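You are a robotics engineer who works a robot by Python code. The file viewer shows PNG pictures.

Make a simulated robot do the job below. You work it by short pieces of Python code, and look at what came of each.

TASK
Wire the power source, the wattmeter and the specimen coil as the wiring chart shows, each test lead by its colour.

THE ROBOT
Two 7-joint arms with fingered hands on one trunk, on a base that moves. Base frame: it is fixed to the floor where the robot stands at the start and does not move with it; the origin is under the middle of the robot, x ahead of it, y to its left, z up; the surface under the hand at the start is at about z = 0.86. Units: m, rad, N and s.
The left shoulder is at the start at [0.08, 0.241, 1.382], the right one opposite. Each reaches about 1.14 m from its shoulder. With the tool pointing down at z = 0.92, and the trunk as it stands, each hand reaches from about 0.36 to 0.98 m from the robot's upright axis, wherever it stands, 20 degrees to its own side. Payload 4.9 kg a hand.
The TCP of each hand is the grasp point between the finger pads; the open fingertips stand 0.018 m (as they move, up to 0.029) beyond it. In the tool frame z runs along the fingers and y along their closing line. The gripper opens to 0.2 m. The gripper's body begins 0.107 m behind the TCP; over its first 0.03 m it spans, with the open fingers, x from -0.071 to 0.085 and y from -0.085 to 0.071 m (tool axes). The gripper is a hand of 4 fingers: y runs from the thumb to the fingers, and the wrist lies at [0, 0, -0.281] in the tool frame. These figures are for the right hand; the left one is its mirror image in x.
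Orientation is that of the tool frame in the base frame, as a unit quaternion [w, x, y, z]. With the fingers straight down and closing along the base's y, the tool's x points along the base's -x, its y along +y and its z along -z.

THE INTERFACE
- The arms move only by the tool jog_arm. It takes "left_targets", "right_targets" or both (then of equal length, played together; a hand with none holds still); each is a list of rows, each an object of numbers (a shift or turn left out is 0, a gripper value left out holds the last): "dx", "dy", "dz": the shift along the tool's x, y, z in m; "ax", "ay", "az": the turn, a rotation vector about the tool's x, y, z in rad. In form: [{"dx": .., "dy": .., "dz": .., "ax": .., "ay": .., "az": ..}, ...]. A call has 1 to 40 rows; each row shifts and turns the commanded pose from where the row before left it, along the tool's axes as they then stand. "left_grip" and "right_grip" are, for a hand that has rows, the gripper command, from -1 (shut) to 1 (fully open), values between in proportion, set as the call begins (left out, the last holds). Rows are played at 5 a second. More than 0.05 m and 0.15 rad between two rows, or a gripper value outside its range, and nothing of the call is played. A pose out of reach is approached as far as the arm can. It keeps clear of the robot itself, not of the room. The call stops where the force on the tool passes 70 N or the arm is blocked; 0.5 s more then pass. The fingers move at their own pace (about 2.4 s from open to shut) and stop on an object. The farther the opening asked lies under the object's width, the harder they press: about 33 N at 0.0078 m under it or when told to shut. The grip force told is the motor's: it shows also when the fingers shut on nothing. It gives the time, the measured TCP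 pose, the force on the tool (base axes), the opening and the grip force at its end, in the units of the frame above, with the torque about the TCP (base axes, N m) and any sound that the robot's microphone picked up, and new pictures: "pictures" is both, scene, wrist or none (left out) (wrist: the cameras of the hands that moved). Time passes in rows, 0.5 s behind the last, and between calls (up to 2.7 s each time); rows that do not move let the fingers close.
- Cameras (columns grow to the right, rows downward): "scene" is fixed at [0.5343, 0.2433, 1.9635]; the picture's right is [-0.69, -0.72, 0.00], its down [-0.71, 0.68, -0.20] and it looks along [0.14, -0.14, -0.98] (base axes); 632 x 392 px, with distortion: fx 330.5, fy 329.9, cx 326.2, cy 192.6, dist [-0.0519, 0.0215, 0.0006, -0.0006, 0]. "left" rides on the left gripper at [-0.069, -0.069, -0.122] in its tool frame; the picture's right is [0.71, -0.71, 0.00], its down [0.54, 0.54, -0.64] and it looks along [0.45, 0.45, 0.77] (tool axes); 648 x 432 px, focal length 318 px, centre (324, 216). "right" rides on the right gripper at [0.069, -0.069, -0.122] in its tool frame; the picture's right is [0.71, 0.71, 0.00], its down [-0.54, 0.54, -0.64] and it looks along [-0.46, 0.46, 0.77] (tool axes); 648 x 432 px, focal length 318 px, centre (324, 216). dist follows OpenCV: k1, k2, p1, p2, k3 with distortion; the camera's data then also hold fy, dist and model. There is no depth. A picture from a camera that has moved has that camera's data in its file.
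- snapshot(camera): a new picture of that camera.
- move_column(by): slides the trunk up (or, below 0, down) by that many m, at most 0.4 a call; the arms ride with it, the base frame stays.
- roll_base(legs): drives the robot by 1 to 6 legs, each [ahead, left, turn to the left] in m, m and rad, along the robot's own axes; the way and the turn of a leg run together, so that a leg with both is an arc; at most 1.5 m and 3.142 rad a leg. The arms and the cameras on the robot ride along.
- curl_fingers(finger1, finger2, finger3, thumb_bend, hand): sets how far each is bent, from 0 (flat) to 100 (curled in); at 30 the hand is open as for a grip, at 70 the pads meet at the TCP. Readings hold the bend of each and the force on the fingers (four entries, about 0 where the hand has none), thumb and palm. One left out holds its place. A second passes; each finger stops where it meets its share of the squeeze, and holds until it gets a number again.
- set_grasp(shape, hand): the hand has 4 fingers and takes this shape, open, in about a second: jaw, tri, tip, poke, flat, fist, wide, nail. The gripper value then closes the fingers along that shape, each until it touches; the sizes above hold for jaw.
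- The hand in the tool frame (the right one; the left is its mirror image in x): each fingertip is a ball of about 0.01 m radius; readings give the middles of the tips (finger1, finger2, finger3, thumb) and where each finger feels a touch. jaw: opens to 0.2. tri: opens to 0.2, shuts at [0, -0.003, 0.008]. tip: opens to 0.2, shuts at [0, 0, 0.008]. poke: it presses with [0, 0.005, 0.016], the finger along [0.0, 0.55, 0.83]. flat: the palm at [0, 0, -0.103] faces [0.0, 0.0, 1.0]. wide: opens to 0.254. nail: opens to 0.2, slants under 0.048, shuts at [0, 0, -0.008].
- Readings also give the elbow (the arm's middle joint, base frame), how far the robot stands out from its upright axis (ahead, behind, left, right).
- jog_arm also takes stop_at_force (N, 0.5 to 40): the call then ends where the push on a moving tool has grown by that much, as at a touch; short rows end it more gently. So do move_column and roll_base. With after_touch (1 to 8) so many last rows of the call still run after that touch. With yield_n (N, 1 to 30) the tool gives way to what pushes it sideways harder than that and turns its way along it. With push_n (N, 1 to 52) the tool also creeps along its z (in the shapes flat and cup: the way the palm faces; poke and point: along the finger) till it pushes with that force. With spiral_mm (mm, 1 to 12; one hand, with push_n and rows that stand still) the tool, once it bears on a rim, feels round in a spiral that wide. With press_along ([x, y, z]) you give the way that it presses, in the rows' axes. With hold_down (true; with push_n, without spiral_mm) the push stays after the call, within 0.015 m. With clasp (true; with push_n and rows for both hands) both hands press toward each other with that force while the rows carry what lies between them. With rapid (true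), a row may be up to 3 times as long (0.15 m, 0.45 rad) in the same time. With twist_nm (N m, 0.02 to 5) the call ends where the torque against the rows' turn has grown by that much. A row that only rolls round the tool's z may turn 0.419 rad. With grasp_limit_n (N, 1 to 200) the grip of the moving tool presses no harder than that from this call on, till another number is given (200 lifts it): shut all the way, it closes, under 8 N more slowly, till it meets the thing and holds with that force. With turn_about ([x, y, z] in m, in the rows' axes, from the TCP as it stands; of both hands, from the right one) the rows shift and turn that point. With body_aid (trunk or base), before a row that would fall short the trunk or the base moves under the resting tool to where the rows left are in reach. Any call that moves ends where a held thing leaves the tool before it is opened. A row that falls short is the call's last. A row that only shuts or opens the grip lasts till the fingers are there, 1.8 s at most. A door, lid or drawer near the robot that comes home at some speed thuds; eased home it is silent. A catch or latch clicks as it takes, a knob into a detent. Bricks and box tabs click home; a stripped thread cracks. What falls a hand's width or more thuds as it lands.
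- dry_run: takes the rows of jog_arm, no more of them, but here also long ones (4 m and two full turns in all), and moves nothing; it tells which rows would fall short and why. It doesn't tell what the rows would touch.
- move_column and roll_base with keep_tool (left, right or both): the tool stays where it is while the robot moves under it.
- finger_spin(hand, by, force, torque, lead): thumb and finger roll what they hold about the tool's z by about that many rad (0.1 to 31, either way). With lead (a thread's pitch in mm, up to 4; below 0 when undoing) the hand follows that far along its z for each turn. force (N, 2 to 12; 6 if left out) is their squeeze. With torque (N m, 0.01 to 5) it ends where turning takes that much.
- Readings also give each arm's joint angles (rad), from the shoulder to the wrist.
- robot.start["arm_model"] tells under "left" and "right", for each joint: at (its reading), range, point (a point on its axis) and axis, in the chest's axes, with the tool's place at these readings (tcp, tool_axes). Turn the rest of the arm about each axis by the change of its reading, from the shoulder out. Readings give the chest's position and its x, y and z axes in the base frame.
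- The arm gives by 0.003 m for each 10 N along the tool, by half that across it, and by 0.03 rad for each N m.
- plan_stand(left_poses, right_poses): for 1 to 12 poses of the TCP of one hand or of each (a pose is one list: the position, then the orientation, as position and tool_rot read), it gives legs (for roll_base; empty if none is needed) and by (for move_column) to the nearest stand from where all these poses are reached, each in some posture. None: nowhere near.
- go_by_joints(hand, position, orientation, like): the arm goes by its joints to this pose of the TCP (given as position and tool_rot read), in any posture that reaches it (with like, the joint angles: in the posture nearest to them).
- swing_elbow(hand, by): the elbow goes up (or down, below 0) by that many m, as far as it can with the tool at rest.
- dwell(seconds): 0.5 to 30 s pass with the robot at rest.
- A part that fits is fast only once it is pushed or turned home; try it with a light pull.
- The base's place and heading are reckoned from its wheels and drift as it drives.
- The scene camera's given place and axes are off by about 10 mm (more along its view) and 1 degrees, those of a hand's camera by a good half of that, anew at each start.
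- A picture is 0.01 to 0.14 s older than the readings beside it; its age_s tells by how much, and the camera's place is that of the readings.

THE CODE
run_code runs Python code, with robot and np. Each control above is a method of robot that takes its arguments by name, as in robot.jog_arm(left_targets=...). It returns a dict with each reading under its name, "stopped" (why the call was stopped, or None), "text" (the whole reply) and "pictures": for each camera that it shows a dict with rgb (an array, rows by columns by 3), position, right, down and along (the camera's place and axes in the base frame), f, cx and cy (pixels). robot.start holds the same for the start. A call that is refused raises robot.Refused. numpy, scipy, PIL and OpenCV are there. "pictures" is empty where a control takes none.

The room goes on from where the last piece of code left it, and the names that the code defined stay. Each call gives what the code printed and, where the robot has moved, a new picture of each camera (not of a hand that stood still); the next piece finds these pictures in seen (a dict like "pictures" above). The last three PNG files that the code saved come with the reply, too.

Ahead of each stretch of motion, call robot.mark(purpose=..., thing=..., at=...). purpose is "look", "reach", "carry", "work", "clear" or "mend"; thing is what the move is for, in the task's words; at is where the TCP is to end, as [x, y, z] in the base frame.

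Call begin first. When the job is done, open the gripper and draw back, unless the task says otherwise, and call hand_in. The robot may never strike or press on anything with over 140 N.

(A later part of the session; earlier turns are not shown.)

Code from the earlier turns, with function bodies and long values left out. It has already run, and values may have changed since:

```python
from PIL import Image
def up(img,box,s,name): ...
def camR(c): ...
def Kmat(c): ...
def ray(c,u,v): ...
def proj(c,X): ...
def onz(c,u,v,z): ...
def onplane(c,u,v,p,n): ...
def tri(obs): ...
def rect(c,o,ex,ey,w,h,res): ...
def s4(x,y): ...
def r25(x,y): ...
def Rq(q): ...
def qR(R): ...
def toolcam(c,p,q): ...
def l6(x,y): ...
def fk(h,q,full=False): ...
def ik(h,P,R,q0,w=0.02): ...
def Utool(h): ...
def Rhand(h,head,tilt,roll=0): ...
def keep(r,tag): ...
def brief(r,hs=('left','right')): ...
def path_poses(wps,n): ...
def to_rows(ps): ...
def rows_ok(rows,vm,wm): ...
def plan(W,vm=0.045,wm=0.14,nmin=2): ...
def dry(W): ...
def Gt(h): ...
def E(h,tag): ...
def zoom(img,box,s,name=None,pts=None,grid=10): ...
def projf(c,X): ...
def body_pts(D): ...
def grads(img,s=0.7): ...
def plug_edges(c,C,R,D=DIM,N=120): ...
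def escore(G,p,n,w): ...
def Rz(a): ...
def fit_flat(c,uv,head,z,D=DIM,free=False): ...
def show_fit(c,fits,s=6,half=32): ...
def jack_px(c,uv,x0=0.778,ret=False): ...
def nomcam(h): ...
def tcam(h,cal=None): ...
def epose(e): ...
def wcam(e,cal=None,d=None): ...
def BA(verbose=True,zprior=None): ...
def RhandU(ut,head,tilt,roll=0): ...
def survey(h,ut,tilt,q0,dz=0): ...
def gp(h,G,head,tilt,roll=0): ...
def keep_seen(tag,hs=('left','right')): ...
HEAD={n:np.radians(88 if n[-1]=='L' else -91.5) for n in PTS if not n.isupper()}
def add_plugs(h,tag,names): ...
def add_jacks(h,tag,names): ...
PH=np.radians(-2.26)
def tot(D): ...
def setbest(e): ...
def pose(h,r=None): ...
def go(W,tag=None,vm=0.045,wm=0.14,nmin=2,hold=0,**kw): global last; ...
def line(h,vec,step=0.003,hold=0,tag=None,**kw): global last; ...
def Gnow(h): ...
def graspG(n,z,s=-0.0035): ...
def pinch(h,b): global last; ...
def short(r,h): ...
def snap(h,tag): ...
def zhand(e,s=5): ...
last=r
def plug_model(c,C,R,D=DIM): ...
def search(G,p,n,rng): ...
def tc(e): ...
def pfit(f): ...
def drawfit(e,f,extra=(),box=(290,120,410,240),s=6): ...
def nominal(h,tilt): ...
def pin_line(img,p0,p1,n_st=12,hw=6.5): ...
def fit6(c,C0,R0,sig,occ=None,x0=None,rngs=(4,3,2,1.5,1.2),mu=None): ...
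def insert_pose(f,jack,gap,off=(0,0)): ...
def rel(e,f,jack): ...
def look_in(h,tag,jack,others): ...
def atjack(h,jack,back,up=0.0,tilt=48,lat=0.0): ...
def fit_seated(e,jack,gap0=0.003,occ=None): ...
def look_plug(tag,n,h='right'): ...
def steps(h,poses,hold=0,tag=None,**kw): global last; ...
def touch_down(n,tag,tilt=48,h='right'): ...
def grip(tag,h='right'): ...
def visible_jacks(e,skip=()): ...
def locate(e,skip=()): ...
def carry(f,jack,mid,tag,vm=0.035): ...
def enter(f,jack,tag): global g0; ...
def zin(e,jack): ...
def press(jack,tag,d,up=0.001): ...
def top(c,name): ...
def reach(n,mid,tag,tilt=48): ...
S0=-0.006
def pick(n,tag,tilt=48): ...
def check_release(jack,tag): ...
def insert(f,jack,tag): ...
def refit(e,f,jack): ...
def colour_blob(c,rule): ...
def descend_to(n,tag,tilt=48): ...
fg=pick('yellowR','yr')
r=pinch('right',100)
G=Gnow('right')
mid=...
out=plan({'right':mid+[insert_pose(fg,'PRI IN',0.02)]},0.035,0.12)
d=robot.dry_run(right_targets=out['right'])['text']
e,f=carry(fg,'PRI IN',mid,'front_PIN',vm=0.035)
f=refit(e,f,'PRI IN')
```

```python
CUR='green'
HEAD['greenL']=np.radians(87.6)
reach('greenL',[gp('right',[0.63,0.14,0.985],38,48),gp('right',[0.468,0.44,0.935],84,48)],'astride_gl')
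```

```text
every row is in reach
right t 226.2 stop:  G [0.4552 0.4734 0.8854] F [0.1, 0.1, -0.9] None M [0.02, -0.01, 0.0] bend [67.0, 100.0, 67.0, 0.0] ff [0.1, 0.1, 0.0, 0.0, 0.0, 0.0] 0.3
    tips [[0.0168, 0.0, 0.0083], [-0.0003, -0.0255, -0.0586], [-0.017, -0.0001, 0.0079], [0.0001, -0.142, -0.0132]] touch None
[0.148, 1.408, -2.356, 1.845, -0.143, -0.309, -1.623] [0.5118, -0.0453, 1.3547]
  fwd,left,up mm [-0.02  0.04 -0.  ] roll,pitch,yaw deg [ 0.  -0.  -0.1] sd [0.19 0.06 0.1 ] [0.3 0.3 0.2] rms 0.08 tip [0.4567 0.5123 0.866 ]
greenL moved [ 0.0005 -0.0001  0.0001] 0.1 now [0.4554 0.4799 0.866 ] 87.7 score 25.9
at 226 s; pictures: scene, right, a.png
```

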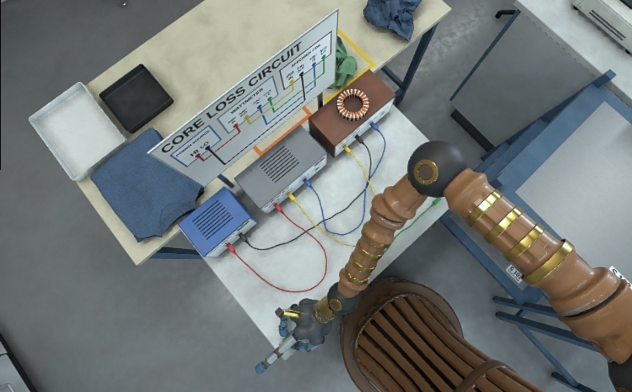

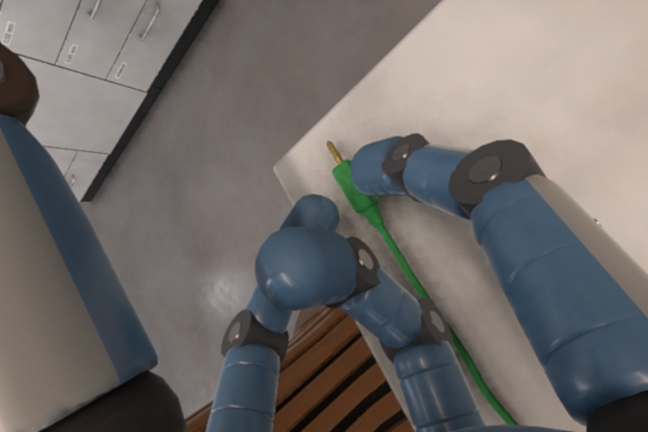

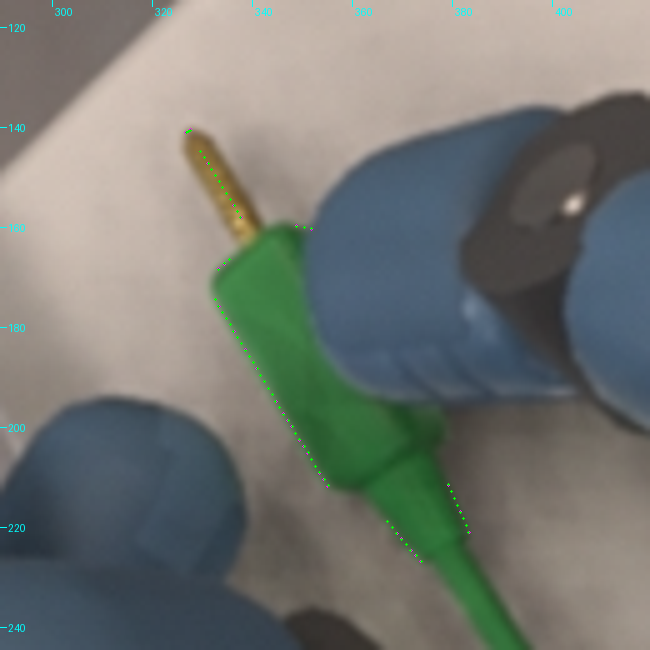

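```python
fg=pick('greenL','gl')
```

```text
right t 228.9 stop: stopped in row 11 (right hand): the force on the tool change G [0.4565 0.4742 0.8719] F [-0.7, 0.4, 4.7] None M [0.05, 0.02, 0.04] bend [67.0, 100.0, 67.0, 0.0] ff [2.1, 0.1, 3.0, 0.0, 0.1, 0.0] 2.1
    tips [[0.0167, 0.001, 0.0096], [-0.0003, -0.0255, -0.0586], [-0.0177, 0.0013, 0.0099], [0.0001, -0.142, -0.0132]] touch [[0.0146, 0.0057, 0.02], None, [-0.0154, 0.0066, 0.02], None]
  fwd,left,up mm [0.5  0.33 0.  ] roll,pitch,yaw deg [-0.   0.  -0.7] sd [0.17 0.06 0.1 ] [0.3 0.3 0.2] rms 0.16 tip [ 0.0001 -0.0201  0.0389]
right t 229.7 stop:  G [0.4565 0.4742 0.8719] F [0.5, 1.1, 1.0] [0.11, 0.33, 2.51] M [0.02, -0.01, 0.01] bend [69.0, 100.0, 69.0, 0.0] ff [9.7, 0.0, 10.0, 0.1, 0.1, 0.0] 9.8
    tips [[0.014, 0.0, 0.0064], [-0.0003, -0.0255, -0.0586], [-0.0138, -0.0001, 0.0078], [0.0001, -0.142, -0.0132]] touch [[0.0066, 0.0, 0.0079], None, [-0.0069, 0.0005, 0.0082], None]
  fwd,left,up mm [0.05 0.08 0.33] roll,pitch,yaw deg [ 1.3 -0.1 -0.1] sd [0.31 0.21 0.48] [1.9 1.  0.4] rms 0.31 tip [ 0.     -0.0201  0.0383]
at 230 s; pictures: scene, right, a.png
```

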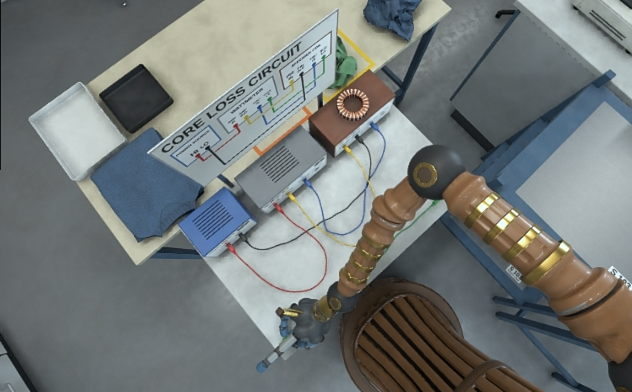

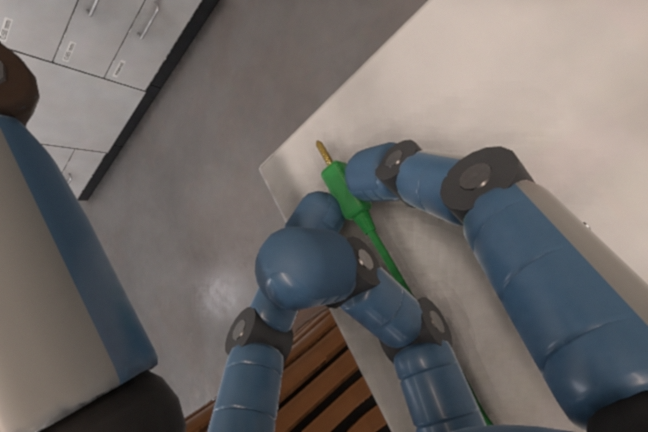

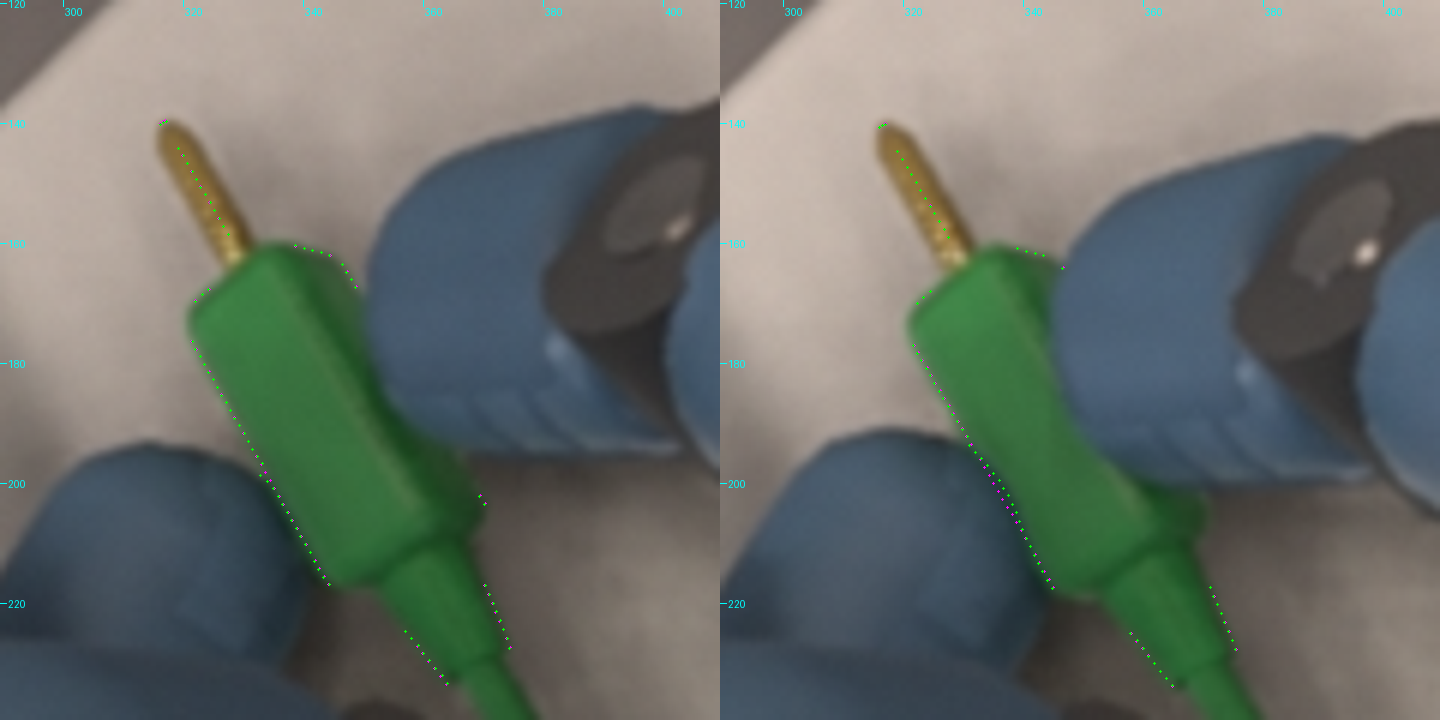

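```python
r=pinch('right',100);short(r,'right')
G=Gnow('right')
mid=[gp('right',G+[0.008,-0.006,0.035],85,48),gp('right',[0.59,0.41,1.0],64,48),gp('right',[0.69,0.23,1.05],32,48),gp('right',[0.70,0.065,0.96],2,48)]
out=plan({'right':mid+[insert_pose(fg,'VOLT LO',0.02)]},0.038,0.12);d=robot.dry_run(right_targets=out['right'])['text'];print(d);assert 'every row' in d
e,f=carry(fg,'VOLT LO',mid,'front_VLO',vm=0.038)
f=refit(e,f,'VOLT LO')
top(robot.snapshot(camera='scene')['pictures']['scene'],'b.png')
```

```text
right t 230.6 stop:  G [0.4566 0.4751 0.871 ] F [0.9, -0.5, -0.1] [-0.2, 0.1, 0.94] M [0.02, -0.01, 0.03] bend [69.0, 100.0, 69.0, 0.0] ff [11.2, 0.0, 11.5, 0.0, 0.0, 0.0] 11.7
    tips [[0.014, 0.0, 0.0064], [-0.0003, -0.0255, -0.0586], [-0.0128, 0.0, 0.0062], [0.0001, -0.142, -0.0132]] touch [[0.0069, -0.0001, 0.0064], None, [-0.0067, 0.0004, 0.0069], None]
every row is in reach
right fingertips at the last pose, as now bent (base frame): [[0.72, 0.029, 0.91], [0.69, 0.045, 0.973], [0.721, 0.056, 0.91], [0.801, 0.04, 1.029]]
right t 236.0 stop:  G [0.721  0.0426 0.9094] F [0.2, 0.5, 0.0] None M [-0.01, 0.0, -0.01] bend [69.0, 100.0, 69.0, 0.0] ff [10.6, 0.1, 10.7, 0.0, 0.0, 0.0] 10.4
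    tips [[0.014, 0.0, 0.0064], [-0.0003, -0.0255, -0.0586], [-0.0128, 0.0, 0.0062], [0.0001, -0.142, -0.0132]] touch [[0.0063, 0.0006, 0.0069], None, [-0.006, -0.0012, 0.007], None]
   VOLT LO [-0.06 -1.28] 0.0088 
   d mm [-0.49  0.41 -0.11] res px [0.   0.03]
  fwd,left,up mm [0.24 0.07 0.2 ] roll,pitch,yaw deg [ 3.5 -0.7 -0.7] sd [0.31 0.21 0.49] [1.8 1.  0.4] rms 0.45 tip [ 0.0003 -0.0204  0.0383]
  tip rel jack: depth -22.50 left -1.80 up -0.63 mm; axis yaw -0.5 pitch-up 0.3
prior -0.22 1.1
  fwd,left,up mm [-0.08 -0.21  0.86] roll,pitch,yaw deg [ 3.4 -0.7 -0.7] sd [0.31 0.21 0.49] [1.8 1.  0.4] rms 0.44 tip [ 0.0006 -0.0207  0.0376]
  tip rel jack: depth -22.82 left -2.07 up 0.02 mm; axis yaw -0.5 pitch-up 0.3
at 236 s; pictures: scene, right, a.png, b.png
```

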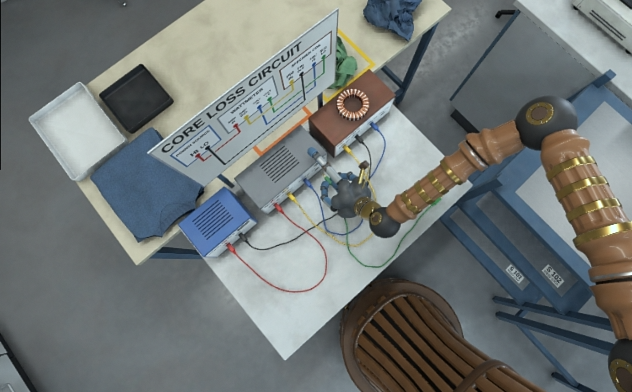

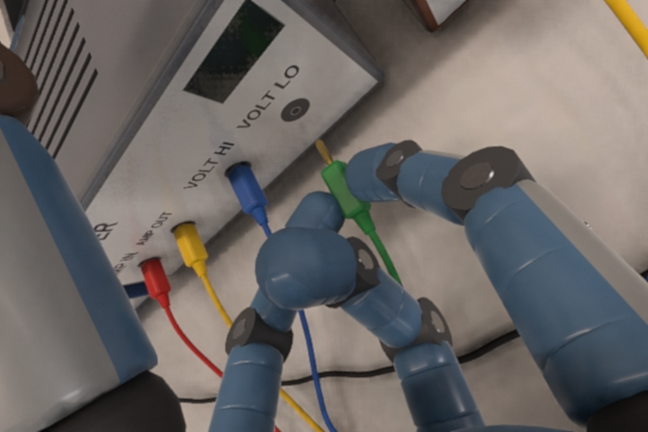

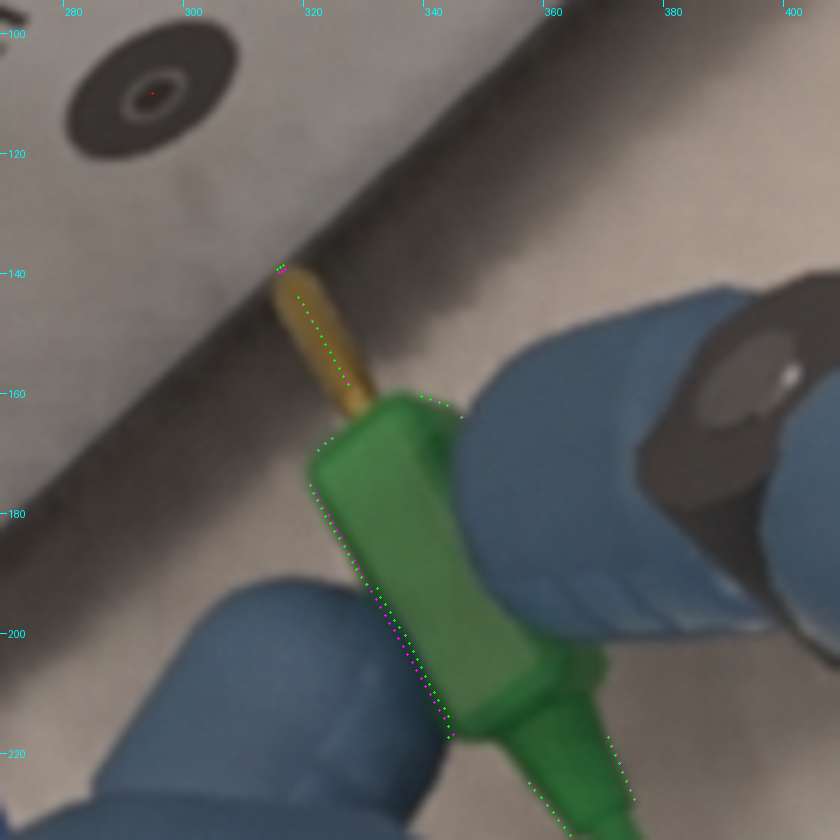

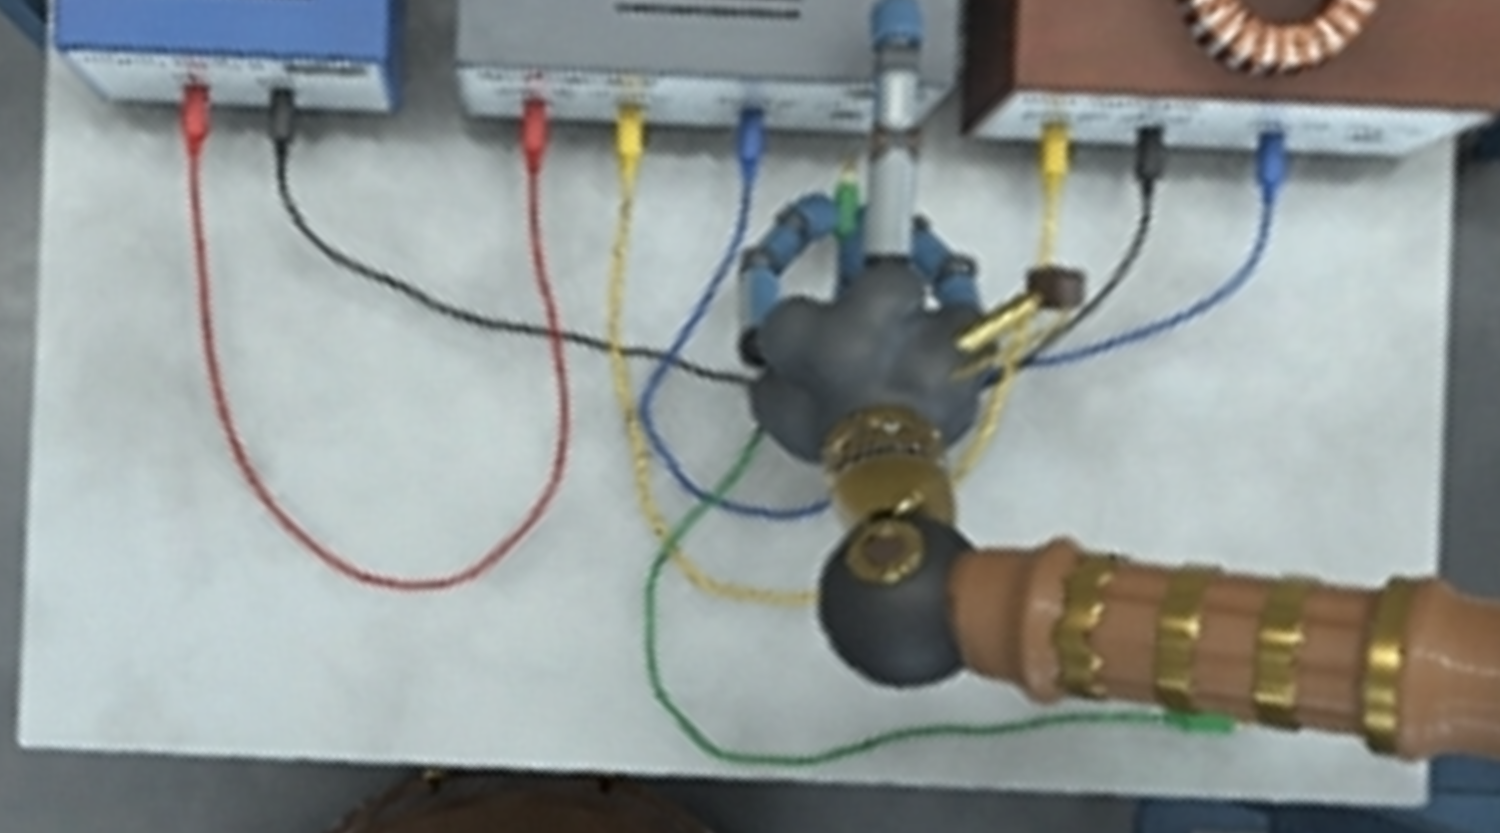

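```python
print(insert(f,'VOLT LO','VLO'))
```

```text
right t 238.8 stop:  G [0.7522 0.0436 0.9106] F [-3.8, 0.0, 0.5] None M [-0.03, 0.03, -0.01] bend [69.0, 100.0, 69.0, 0.0] ff [11.4, 0.0, 11.2, 0.0, 0.0, 0.1] 11.3
    tips [[0.0144, 0.0027, 0.0072], [-0.0003, -0.0255, -0.0586], [-0.0133, 0.0005, 0.0067], [0.0001, -0.142, -0.0132]] touch [[0.0066, 0.0009, 0.007], None, [-0.0059, 0.0009, 0.0069], None]
  tip rel jack: depth 8.89 left -0.15 up 1.24 mm; axis yaw -0.4 pitch-up 0.2
right t 240.4 stop:  G [0.7662 0.0433 0.9131] F [-15.6, -0.7, 3.1] None M [-0.02, 0.15, 0.0] bend [69.0, 100.0, 70.0, 0.0] ff [15.7, 0.0, 14.2, 0.1, 0.1, 0.0] 15.5
    tips [[0.0129, 0.005, 0.0066], [-0.0003, -0.0255, -0.0586], [-0.0123, 0.0047, 0.0057], [0.0001, -0.142, -0.0132]] touch [[0.0068, 0.0051, 0.0068], None, [-0.0064, 0.0052, 0.0059], None]
   > heard: snap
  fwd,left,up mm [-0.6   0.26  0.19] roll,pitch,yaw deg [12.4 -1.5 -1. ] sd [0.32 0.19 0.42] [1.7 2.6 0.9] rms 0.51 tip [0.7961 0.0413 0.9056]
right t 241.7 stop:  G [0.7611 0.0433 0.9086] F [3.9, 0.6, -2.3] [4.52, 0.52, -1.19] M [0.01, 0.0, -0.02] bend [69.0, 100.0, 69.0, 0.0] ff [9.4, 0.1, 10.4, 0.1, 0.0, 0.0] 10.0
    tips [[0.0142, -0.0001, 0.0069], [-0.0003, -0.0255, -0.0586], [-0.0146, -0.0006, 0.0075], [0.0001, -0.142, -0.0132]] touch [[0.0058, -0.0005, 0.007], None, [-0.0068, -0.0006, 0.007], None]
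right t 242.7 stop:  G [0.7577 0.0437 0.9109] F [-0.6, 0.1, 0.0] [1.34, 0.42, -0.54] M [0.04, 0.0, -0.03] bend [67.0, 100.0, 67.0, 0.0] ff [0.0, 0.0, 0.1, 0.0, 0.1, 0.0] 0.1
    tips [[0.0186, -0.0001, 0.0082], [-0.0003, -0.0255, -0.0586], [-0.0173, 0.0003, 0.0073], [0.0001, -0.142, -0.0132]] touch None
  fwd,left,up mm [ 2.01 -0.11  0.01] roll,pitch,yaw deg [2.9 0.1 0.2] sd [0.34 0.18 0.41] [1.9 2.5 1. ] rms 0.56 tip [0.7987 0.0416 0.9046]
True
at 243 s; pictures: scene, right, c.png, a.png, b.png
```

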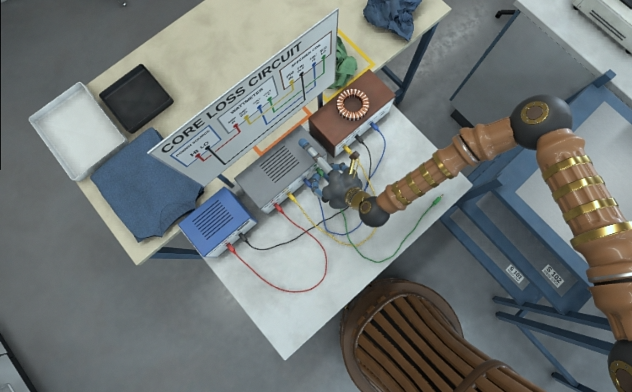

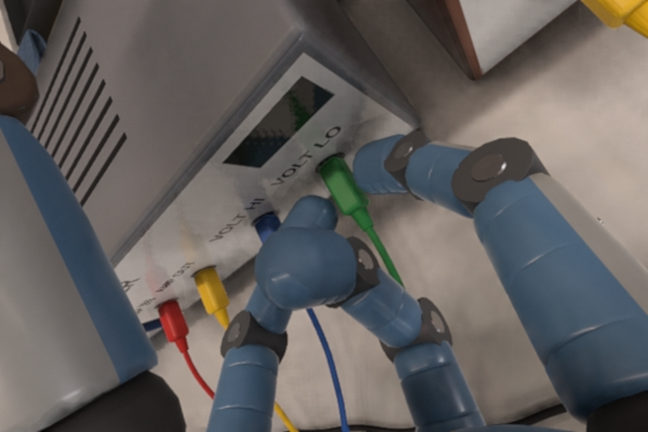

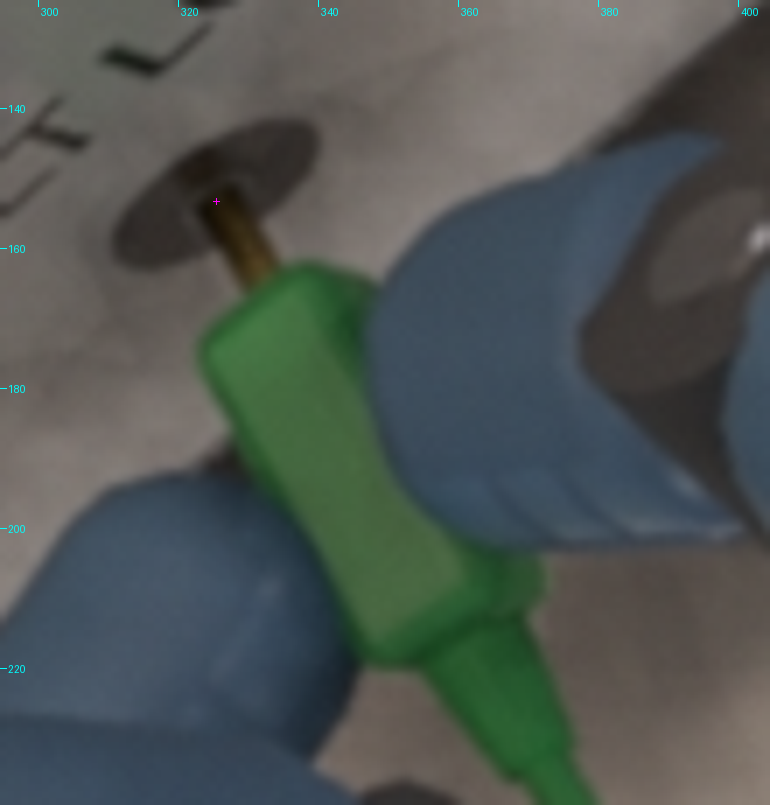

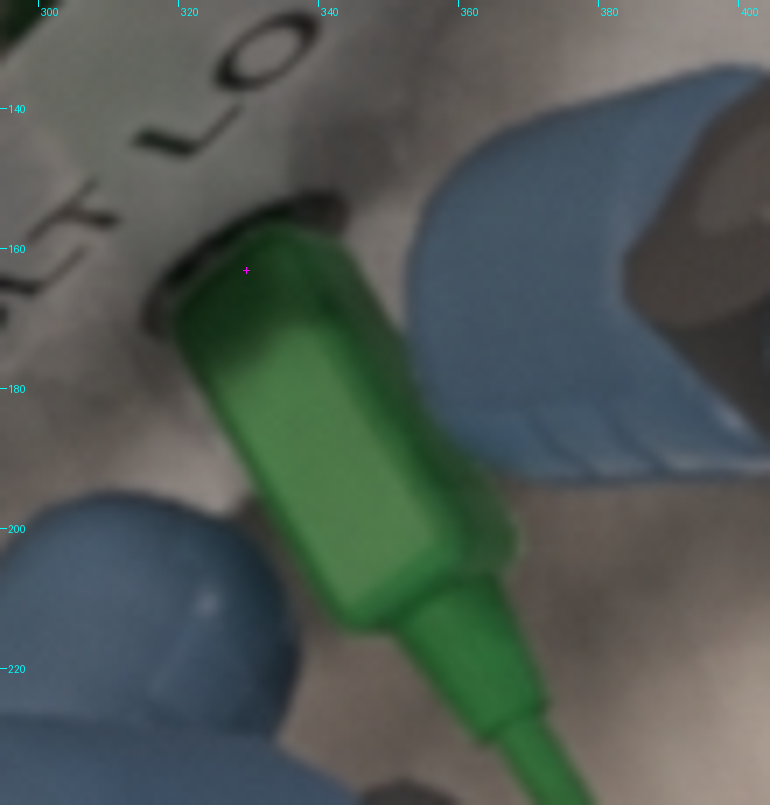

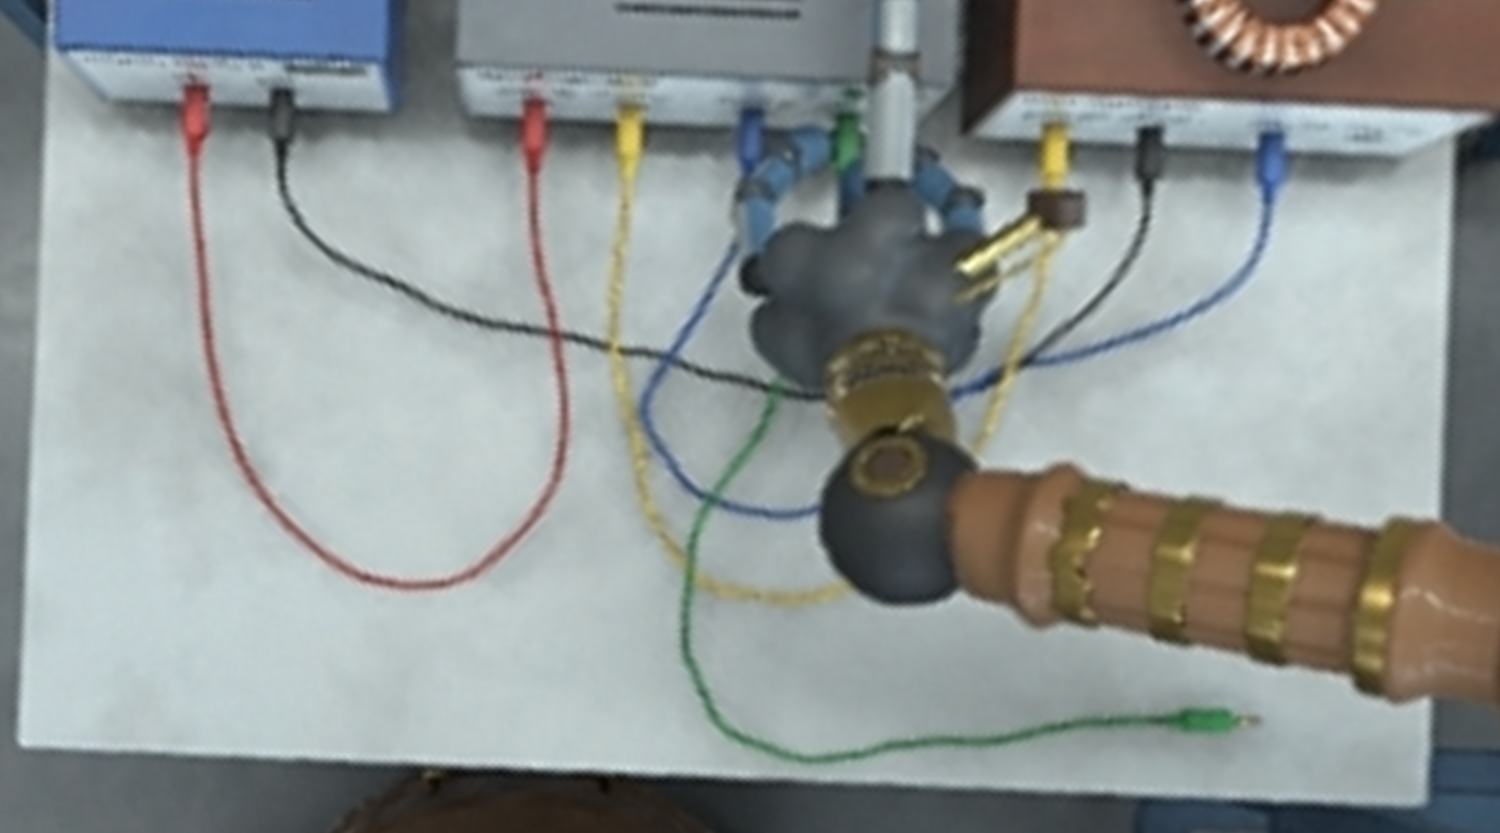

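```python
c=robot.snapshot(camera='scene')['pictures']['scene']
c0=robot.start['pictures']['scene']
A=rect(c0,[0.47,-0.08,0.866],[0,-1,0],[-1,0,0],0.18,0.10,0.0002)
B=rect(c,[0.47,-0.08,0.866],[0,-1,0],[-1,0,0],0.18,0.10,0.0002)
Image.fromarray(np.vstack([A,B])).save('a.png')
print(S0)
```

```text
-0.006
at 243 s; pictures: a.png
```

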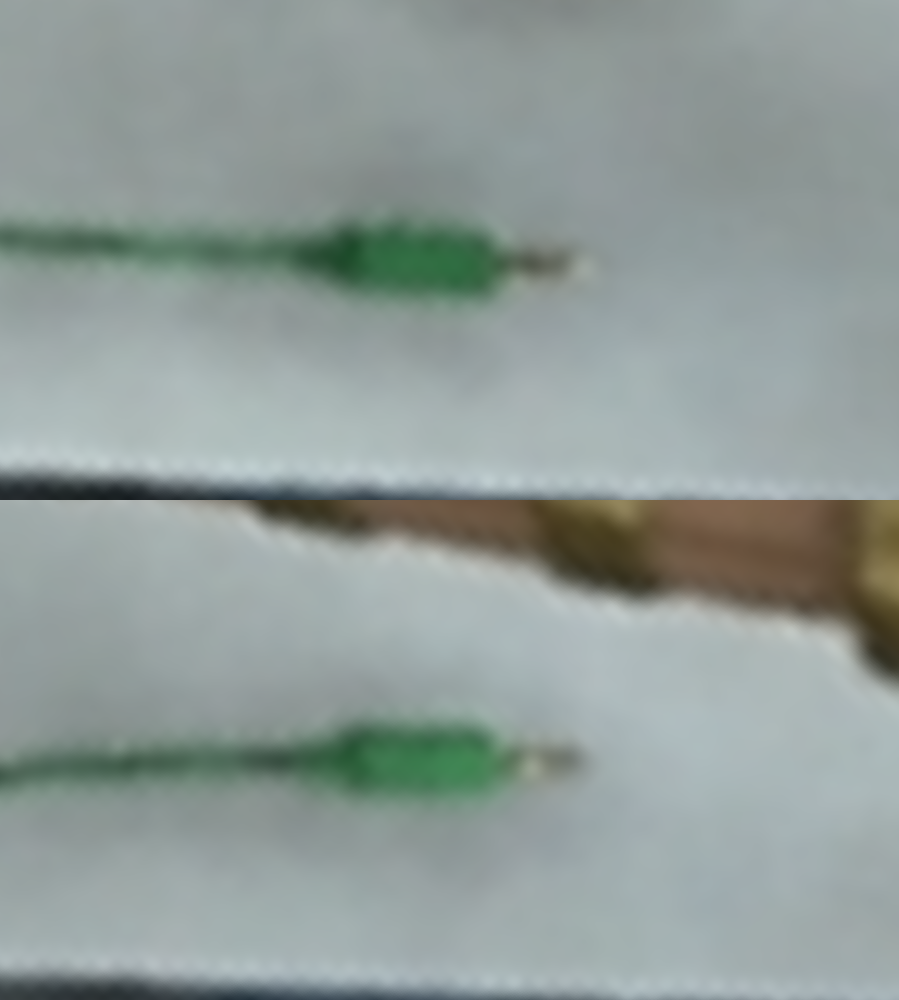

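```python
HEAD['greenR']=np.radians(-91.0)
G=Gnow('right')
for tilt in [48,44,40,36]:
    mid=[gp('right',[0.62,-0.05,0.975],-30,48), gp('right',[0.445,-0.15,0.94],-85,tilt)]
    W={'right':[gp('right',G+[-0.006,0,0.026],np.degrees(PH),48)]+mid+[gp('right',graspG('greenR',0.888,S0),np.degrees(HEAD['greenR']),tilt),gp('right',graspG('greenR',0.868,S0),np.degrees(HEAD['greenR']),tilt)]}
    rows=plan(W)['right']
    d=robot.dry_run(right_targets=rows)
    print(tilt,len(rows),d['text'][:700]);print()
print(last['right_joint angles'],last['right_elbow'])
print([j['range'] for j in robot.start['arm_model']['right']['joints']] if 'joints' in robot.start['arm_model']['right'] else robot.start['arm_model']['right'])
```

```text
48 19 every row is in reach
right fingertips at the last pose, as now bent (base frame): [[0.409, -0.172, 0.868], [0.427, -0.141, 0.932], [0.445, -0.173, 0.868], [0.425, -0.252, 0.988]]

44 19 every row is in reach
right fingertips at the last pose, as now bent (base frame): [[0.409, -0.172, 0.868], [0.427, -0.145, 0.934], [0.445, -0.173, 0.868], [0.425, -0.26, 0.982]]

40 19 every row is in reach
right fingertips at the last pose, as now bent (base frame): [[0.409, -0.172, 0.868], [0.427, -0.15, 0.935], [0.445, -0.173, 0.868], [0.425, -0.268, 0.976]]

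36 19 every row is in reach
right fingertips at the last pose, as now bent (base frame): [[0.409, -0.172, 0.868], [0.427, -0.155, 0.937], [0.445, -0.173, 0.868], [0.425, -0.275, 0.969]]

[0.689, 1.41, -2.286, 1.855, 0.155, -1.052, -1.18] [0.4368, -0.2641, 1.3599]
{'at': [0.59132, 1.33518, -1.17461, 1.89124, 1.45194, -2.01376, -0.34592], 'range': [[-1.8675, 1.8675], [-1.15192, 2.16421], [-2.56563, 2.56563], [0.03491, 2.56563], [-2.86234, 2.86234], [-2.00713, 2.00713], [-3.00197, 3.00197]], 'point': [[0.0726, -0.2423, 0.1106], [0.0731, -0.2422, 0.0003], [0.1816, -0.3149, -0.0305], [0.459, -0.4549, -0.0868], [0.5384, -0.3547, -0.0338], [0.6233, -0.1162, 0.0874], [0.6239, -0.1161, 0.0174]], 'axis': [[0.005, 0.0009, -1.0], [-0.5575, -0.8302, -0.0035], [0.8084, -0.5419, -0.2299], [-0.0409, -0.4413, 0.8964], [0.3026, 0.8496, 0.432], [0.9407, -0.3392, 0.0082], [0.009, 0.0008, -1.0]], 'slides': [False, False, False, False, False, False, False], 'tcp': [0.6258, -0.116, -0.1933], 'tool_axes': [[-1.0, 0.0001, -0.009], [0.0001, 1.0, 0.0008], [0.009, 0.0008, -1.0]]}
at 243 s; pictures: scene
```

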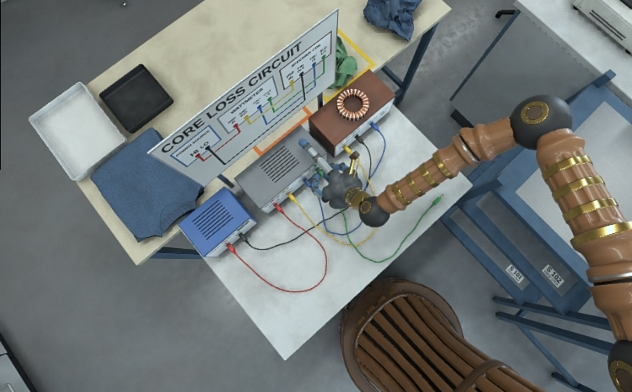

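```python
reach('greenR',[gp('right',[0.62,-0.05,0.975],-30,48), gp('right',[0.445,-0.15,0.94],-85,48)],'astride_gr')
```

```text
every row is in reach
right t 247.0 stop:  G [ 0.4267 -0.1729  0.8885] F [-0.7, 0.0, 0.4] None M [0.03, 0.04, 0.01] bend [67.0, 100.0, 67.0, 0.0] ff [0.1, 0.1, 0.0, 0.0, 0.0, 0.0] 0.1
    tips [[0.0186, -0.0001, 0.0082], [-0.0003, -0.0255, -0.0586], [-0.0173, 0.0003, 0.0073], [0.0001, -0.142, -0.0132]] touch None
[0.81, 1.316, -2.402, 2.061, 0.867, -1.878, 0.009] [0.3925, -0.2979, 1.3155]
  fwd,left,up mm [-0.06  0.03 -0.  ] roll,pitch,yaw deg [-0.   0.  -0.4] sd [0.23 0.06 0.1 ] [0.3 0.3 0.2] rms 0.16 tip [ 0.427  -0.2124  0.866 ]
greenR moved [-0.     -0.0006 -0.    ] 0.8 now [ 0.4271 -0.1799  0.866 ] -90.2 score 18.9
at 247 s; pictures: scene, right, a.png
```

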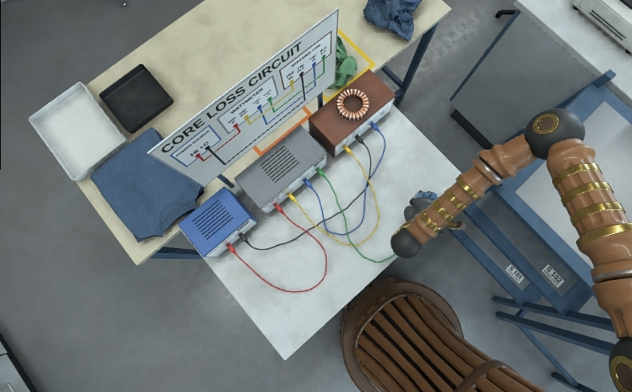

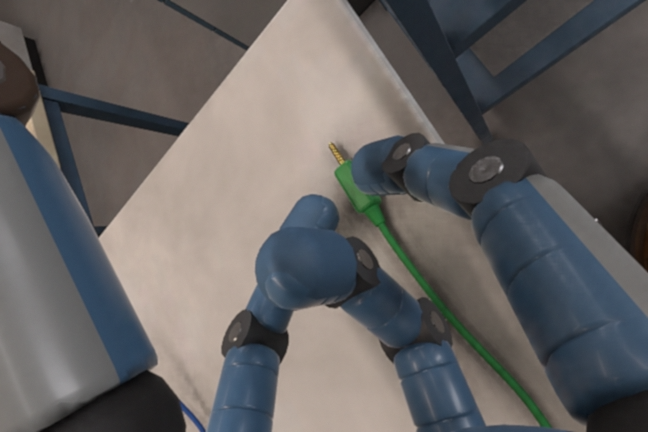

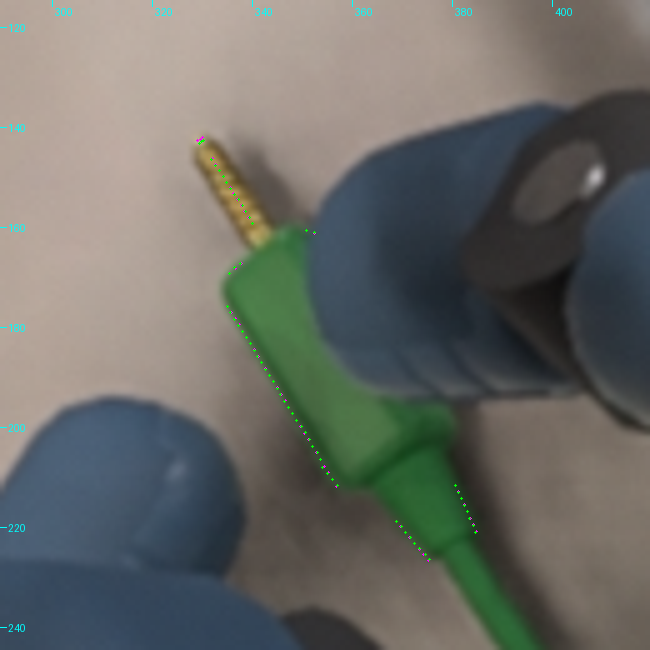

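```python
fg=pick('greenR','gr')
```

```text
right t 249.6 stop: stopped in row 11 (right hand): the force on the tool change G [ 0.427  -0.1742  0.8732] F [-0.3, -0.5, 4.3] None M [-0.03, 0.05, -0.03] bend [67.0, 100.0, 67.0, 0.0] ff [3.0, 0.0, 1.2, 0.1, 0.0, 0.0] 2.4
    tips [[0.016, 0.0, 0.0097], [-0.0003, -0.0255, -0.0586], [-0.0178, 0.0002, 0.0077], [0.0001, -0.142, -0.0132]] touch [[0.015, 0.0054, 0.0196], None, [-0.0137, 0.006, 0.0182], None]
  fwd,left,up mm [ 2.33 -0.26 -0.  ] roll,pitch,yaw deg [0.  0.  1.8] sd [0.18 0.06 0.1 ] [0.3 0.3 0.2] rms 0.35 tip [-0.0007 -0.0214  0.0403]
right t 251.2 stop:  G [ 0.427  -0.1742  0.8732] F [-0.4, -0.2, 2.7] [-0.01, -0.2, 1.81] M [-0.02, 0.01, -0.01] bend [69.0, 100.0, 69.0, 0.0] ff [11.3, 0.1, 9.8, 0.0, 0.0, 0.0] 10.3
    tips [[0.0139, -0.0003, 0.0077], [-0.0003, -0.0255, -0.0586], [-0.014, 0.0002, 0.0071], [0.0001, -0.142, -0.0132]] touch [[0.007, 0.0009, 0.0093], None, [-0.0071, -0.0002, 0.0083], None]
  fwd,left,up mm [1.19 0.26 0.58] roll,pitch,yaw deg [ 3.6 -0.2  3. ] sd [0.32 0.21 0.48] [1.7 1.  0.4] rms 0.43 tip [-0.002  -0.0212  0.0389]
at 251 s; pictures: scene, right, a.png
```

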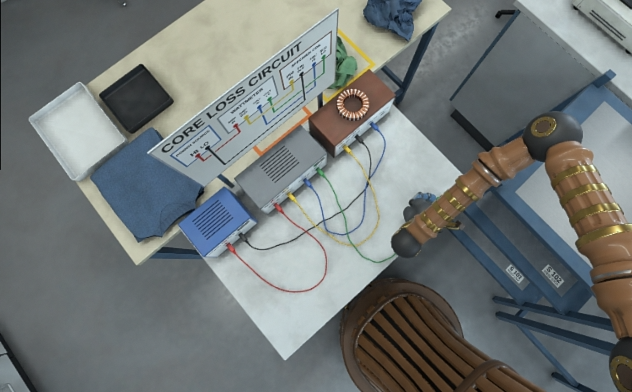

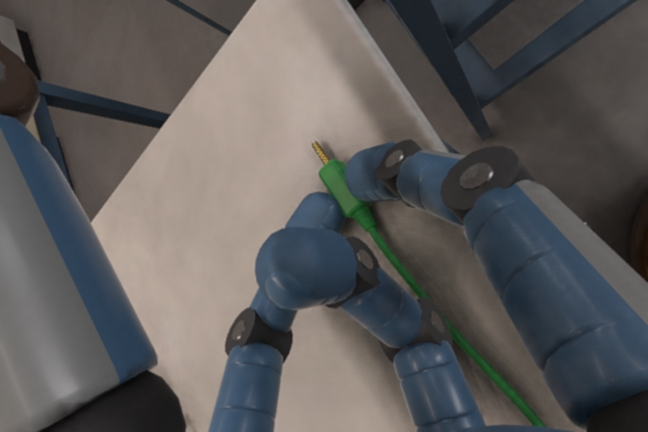

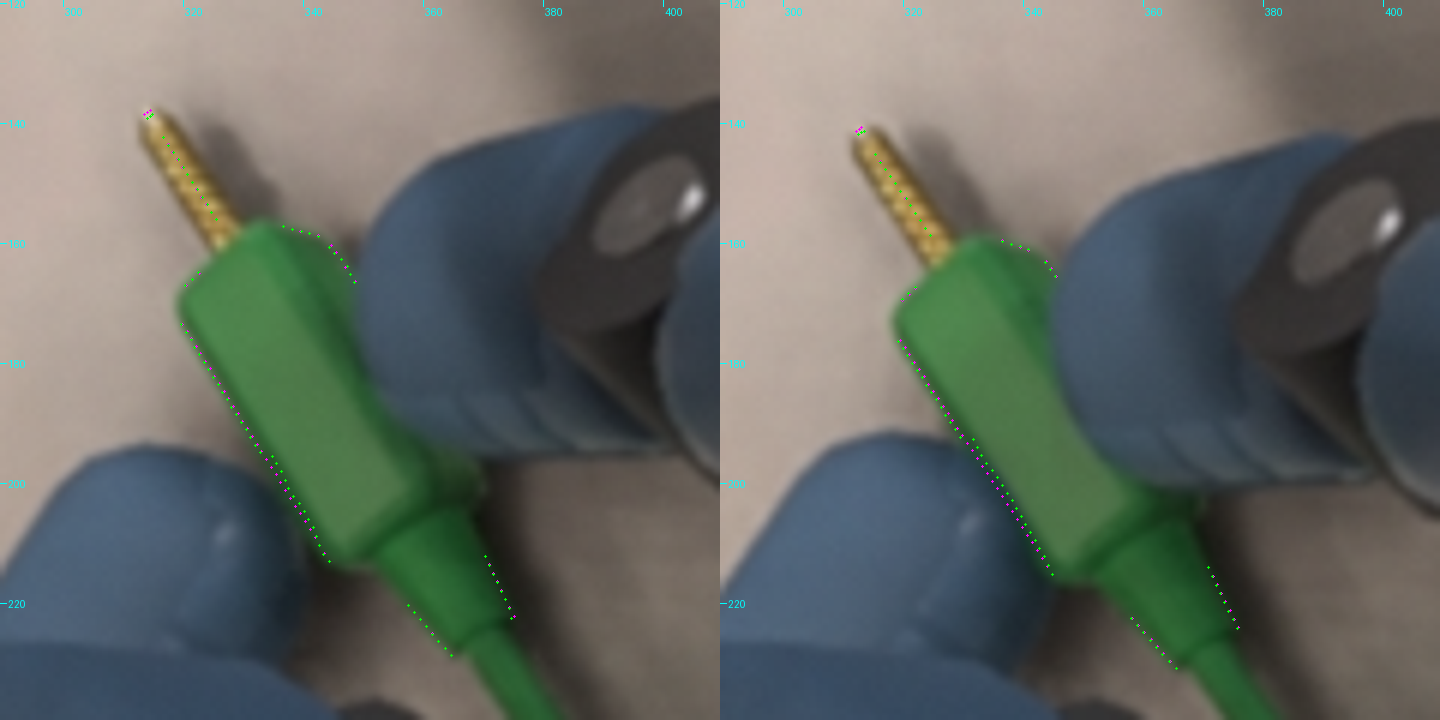

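```python
r=pinch('right',100);short(r,'right')
G=Gnow('right')
mid=[gp('right',G+[0.006,0.006,0.035],-88,48),gp('right',[0.58,-0.22,0.96],-42,48),gp('right',[0.68,-0.255,0.935],-8,48)]
d=robot.dry_run(right_targets=plan({'right':mid+[insert_pose(fg,'SEC LO',0.02)]},0.035,0.12)['right'])['text'].split('\n')[0];print(d)
assert 'every row is in reach' in d
e,f=carry(fg,'SEC LO',mid,'front_SLO')
f=refit(e,f,'SEC LO')
```

```text
right t 252.0 stop:  G [ 0.4269 -0.1743  0.8714] F [1.0, -0.3, 0.4] [-0.34, -0.24, 2.06] M [-0.01, -0.01, 0.03] bend [69.0, 100.0, 69.0, 0.0] ff [12.4, 0.0, 12.1, 0.0, 0.0, 0.0] 12.0
    tips [[0.0126, -0.0011, 0.0073], [-0.0003, -0.0255, -0.0586], [-0.014, 0.0002, 0.0071], [0.0001, -0.142, -0.0132]] touch [[0.0069, 0.0001, 0.0069], None, [-0.0062, 0.0001, 0.0072], None]
every row is in reach
right t 256.4 stop:  G [ 0.7083 -0.2556  0.9093] F [0.7, -0.2, 0.4] None M [0.03, 0.0, 0.02] bend [69.0, 100.0, 69.0, 0.0] ff [11.1, 0.0, 11.2, 0.0, 0.0, 0.0] 11.4
    tips [[0.013, -0.0009, 0.0063], [-0.0003, -0.0255, -0.0586], [-0.0136, 0.0, 0.0074], [0.0001, -0.142, -0.0132]] touch [[0.0066, 0.0003, 0.0067], None, [-0.0075, -0.0003, 0.0072], None]
   SEC LO [1.46 0.86] 0.009 
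   d mm [0.8  0.23 0.37] res px [-0.05 -0.02]
  fwd,left,up mm [1.32 0.33 0.76] roll,pitch,yaw deg [ 2.6 -0.4  1.5] sd [0.32 0.21 0.48] [1.8 1.  0.4] rms 0.37 tip [-0.0012 -0.0215  0.0388]
  tip rel jack: depth -20.46 left -1.06 up 0.14 mm; axis yaw -1.6 pitch-up 0.1
prior 0.56 0.84
  fwd,left,up mm [1.44 0.44 0.51] roll,pitch,yaw deg [ 2.5 -0.4  1.5] sd [0.32 0.21 0.49] [1.8 1.  0.4] rms 0.36 tip [-0.0013 -0.0214  0.0391]
  tip rel jack: depth -20.34 left -0.96 up -0.11 mm; axis yaw -1.6 pitch-up 0.1
at 256 s; pictures: scene, right, a.png
```

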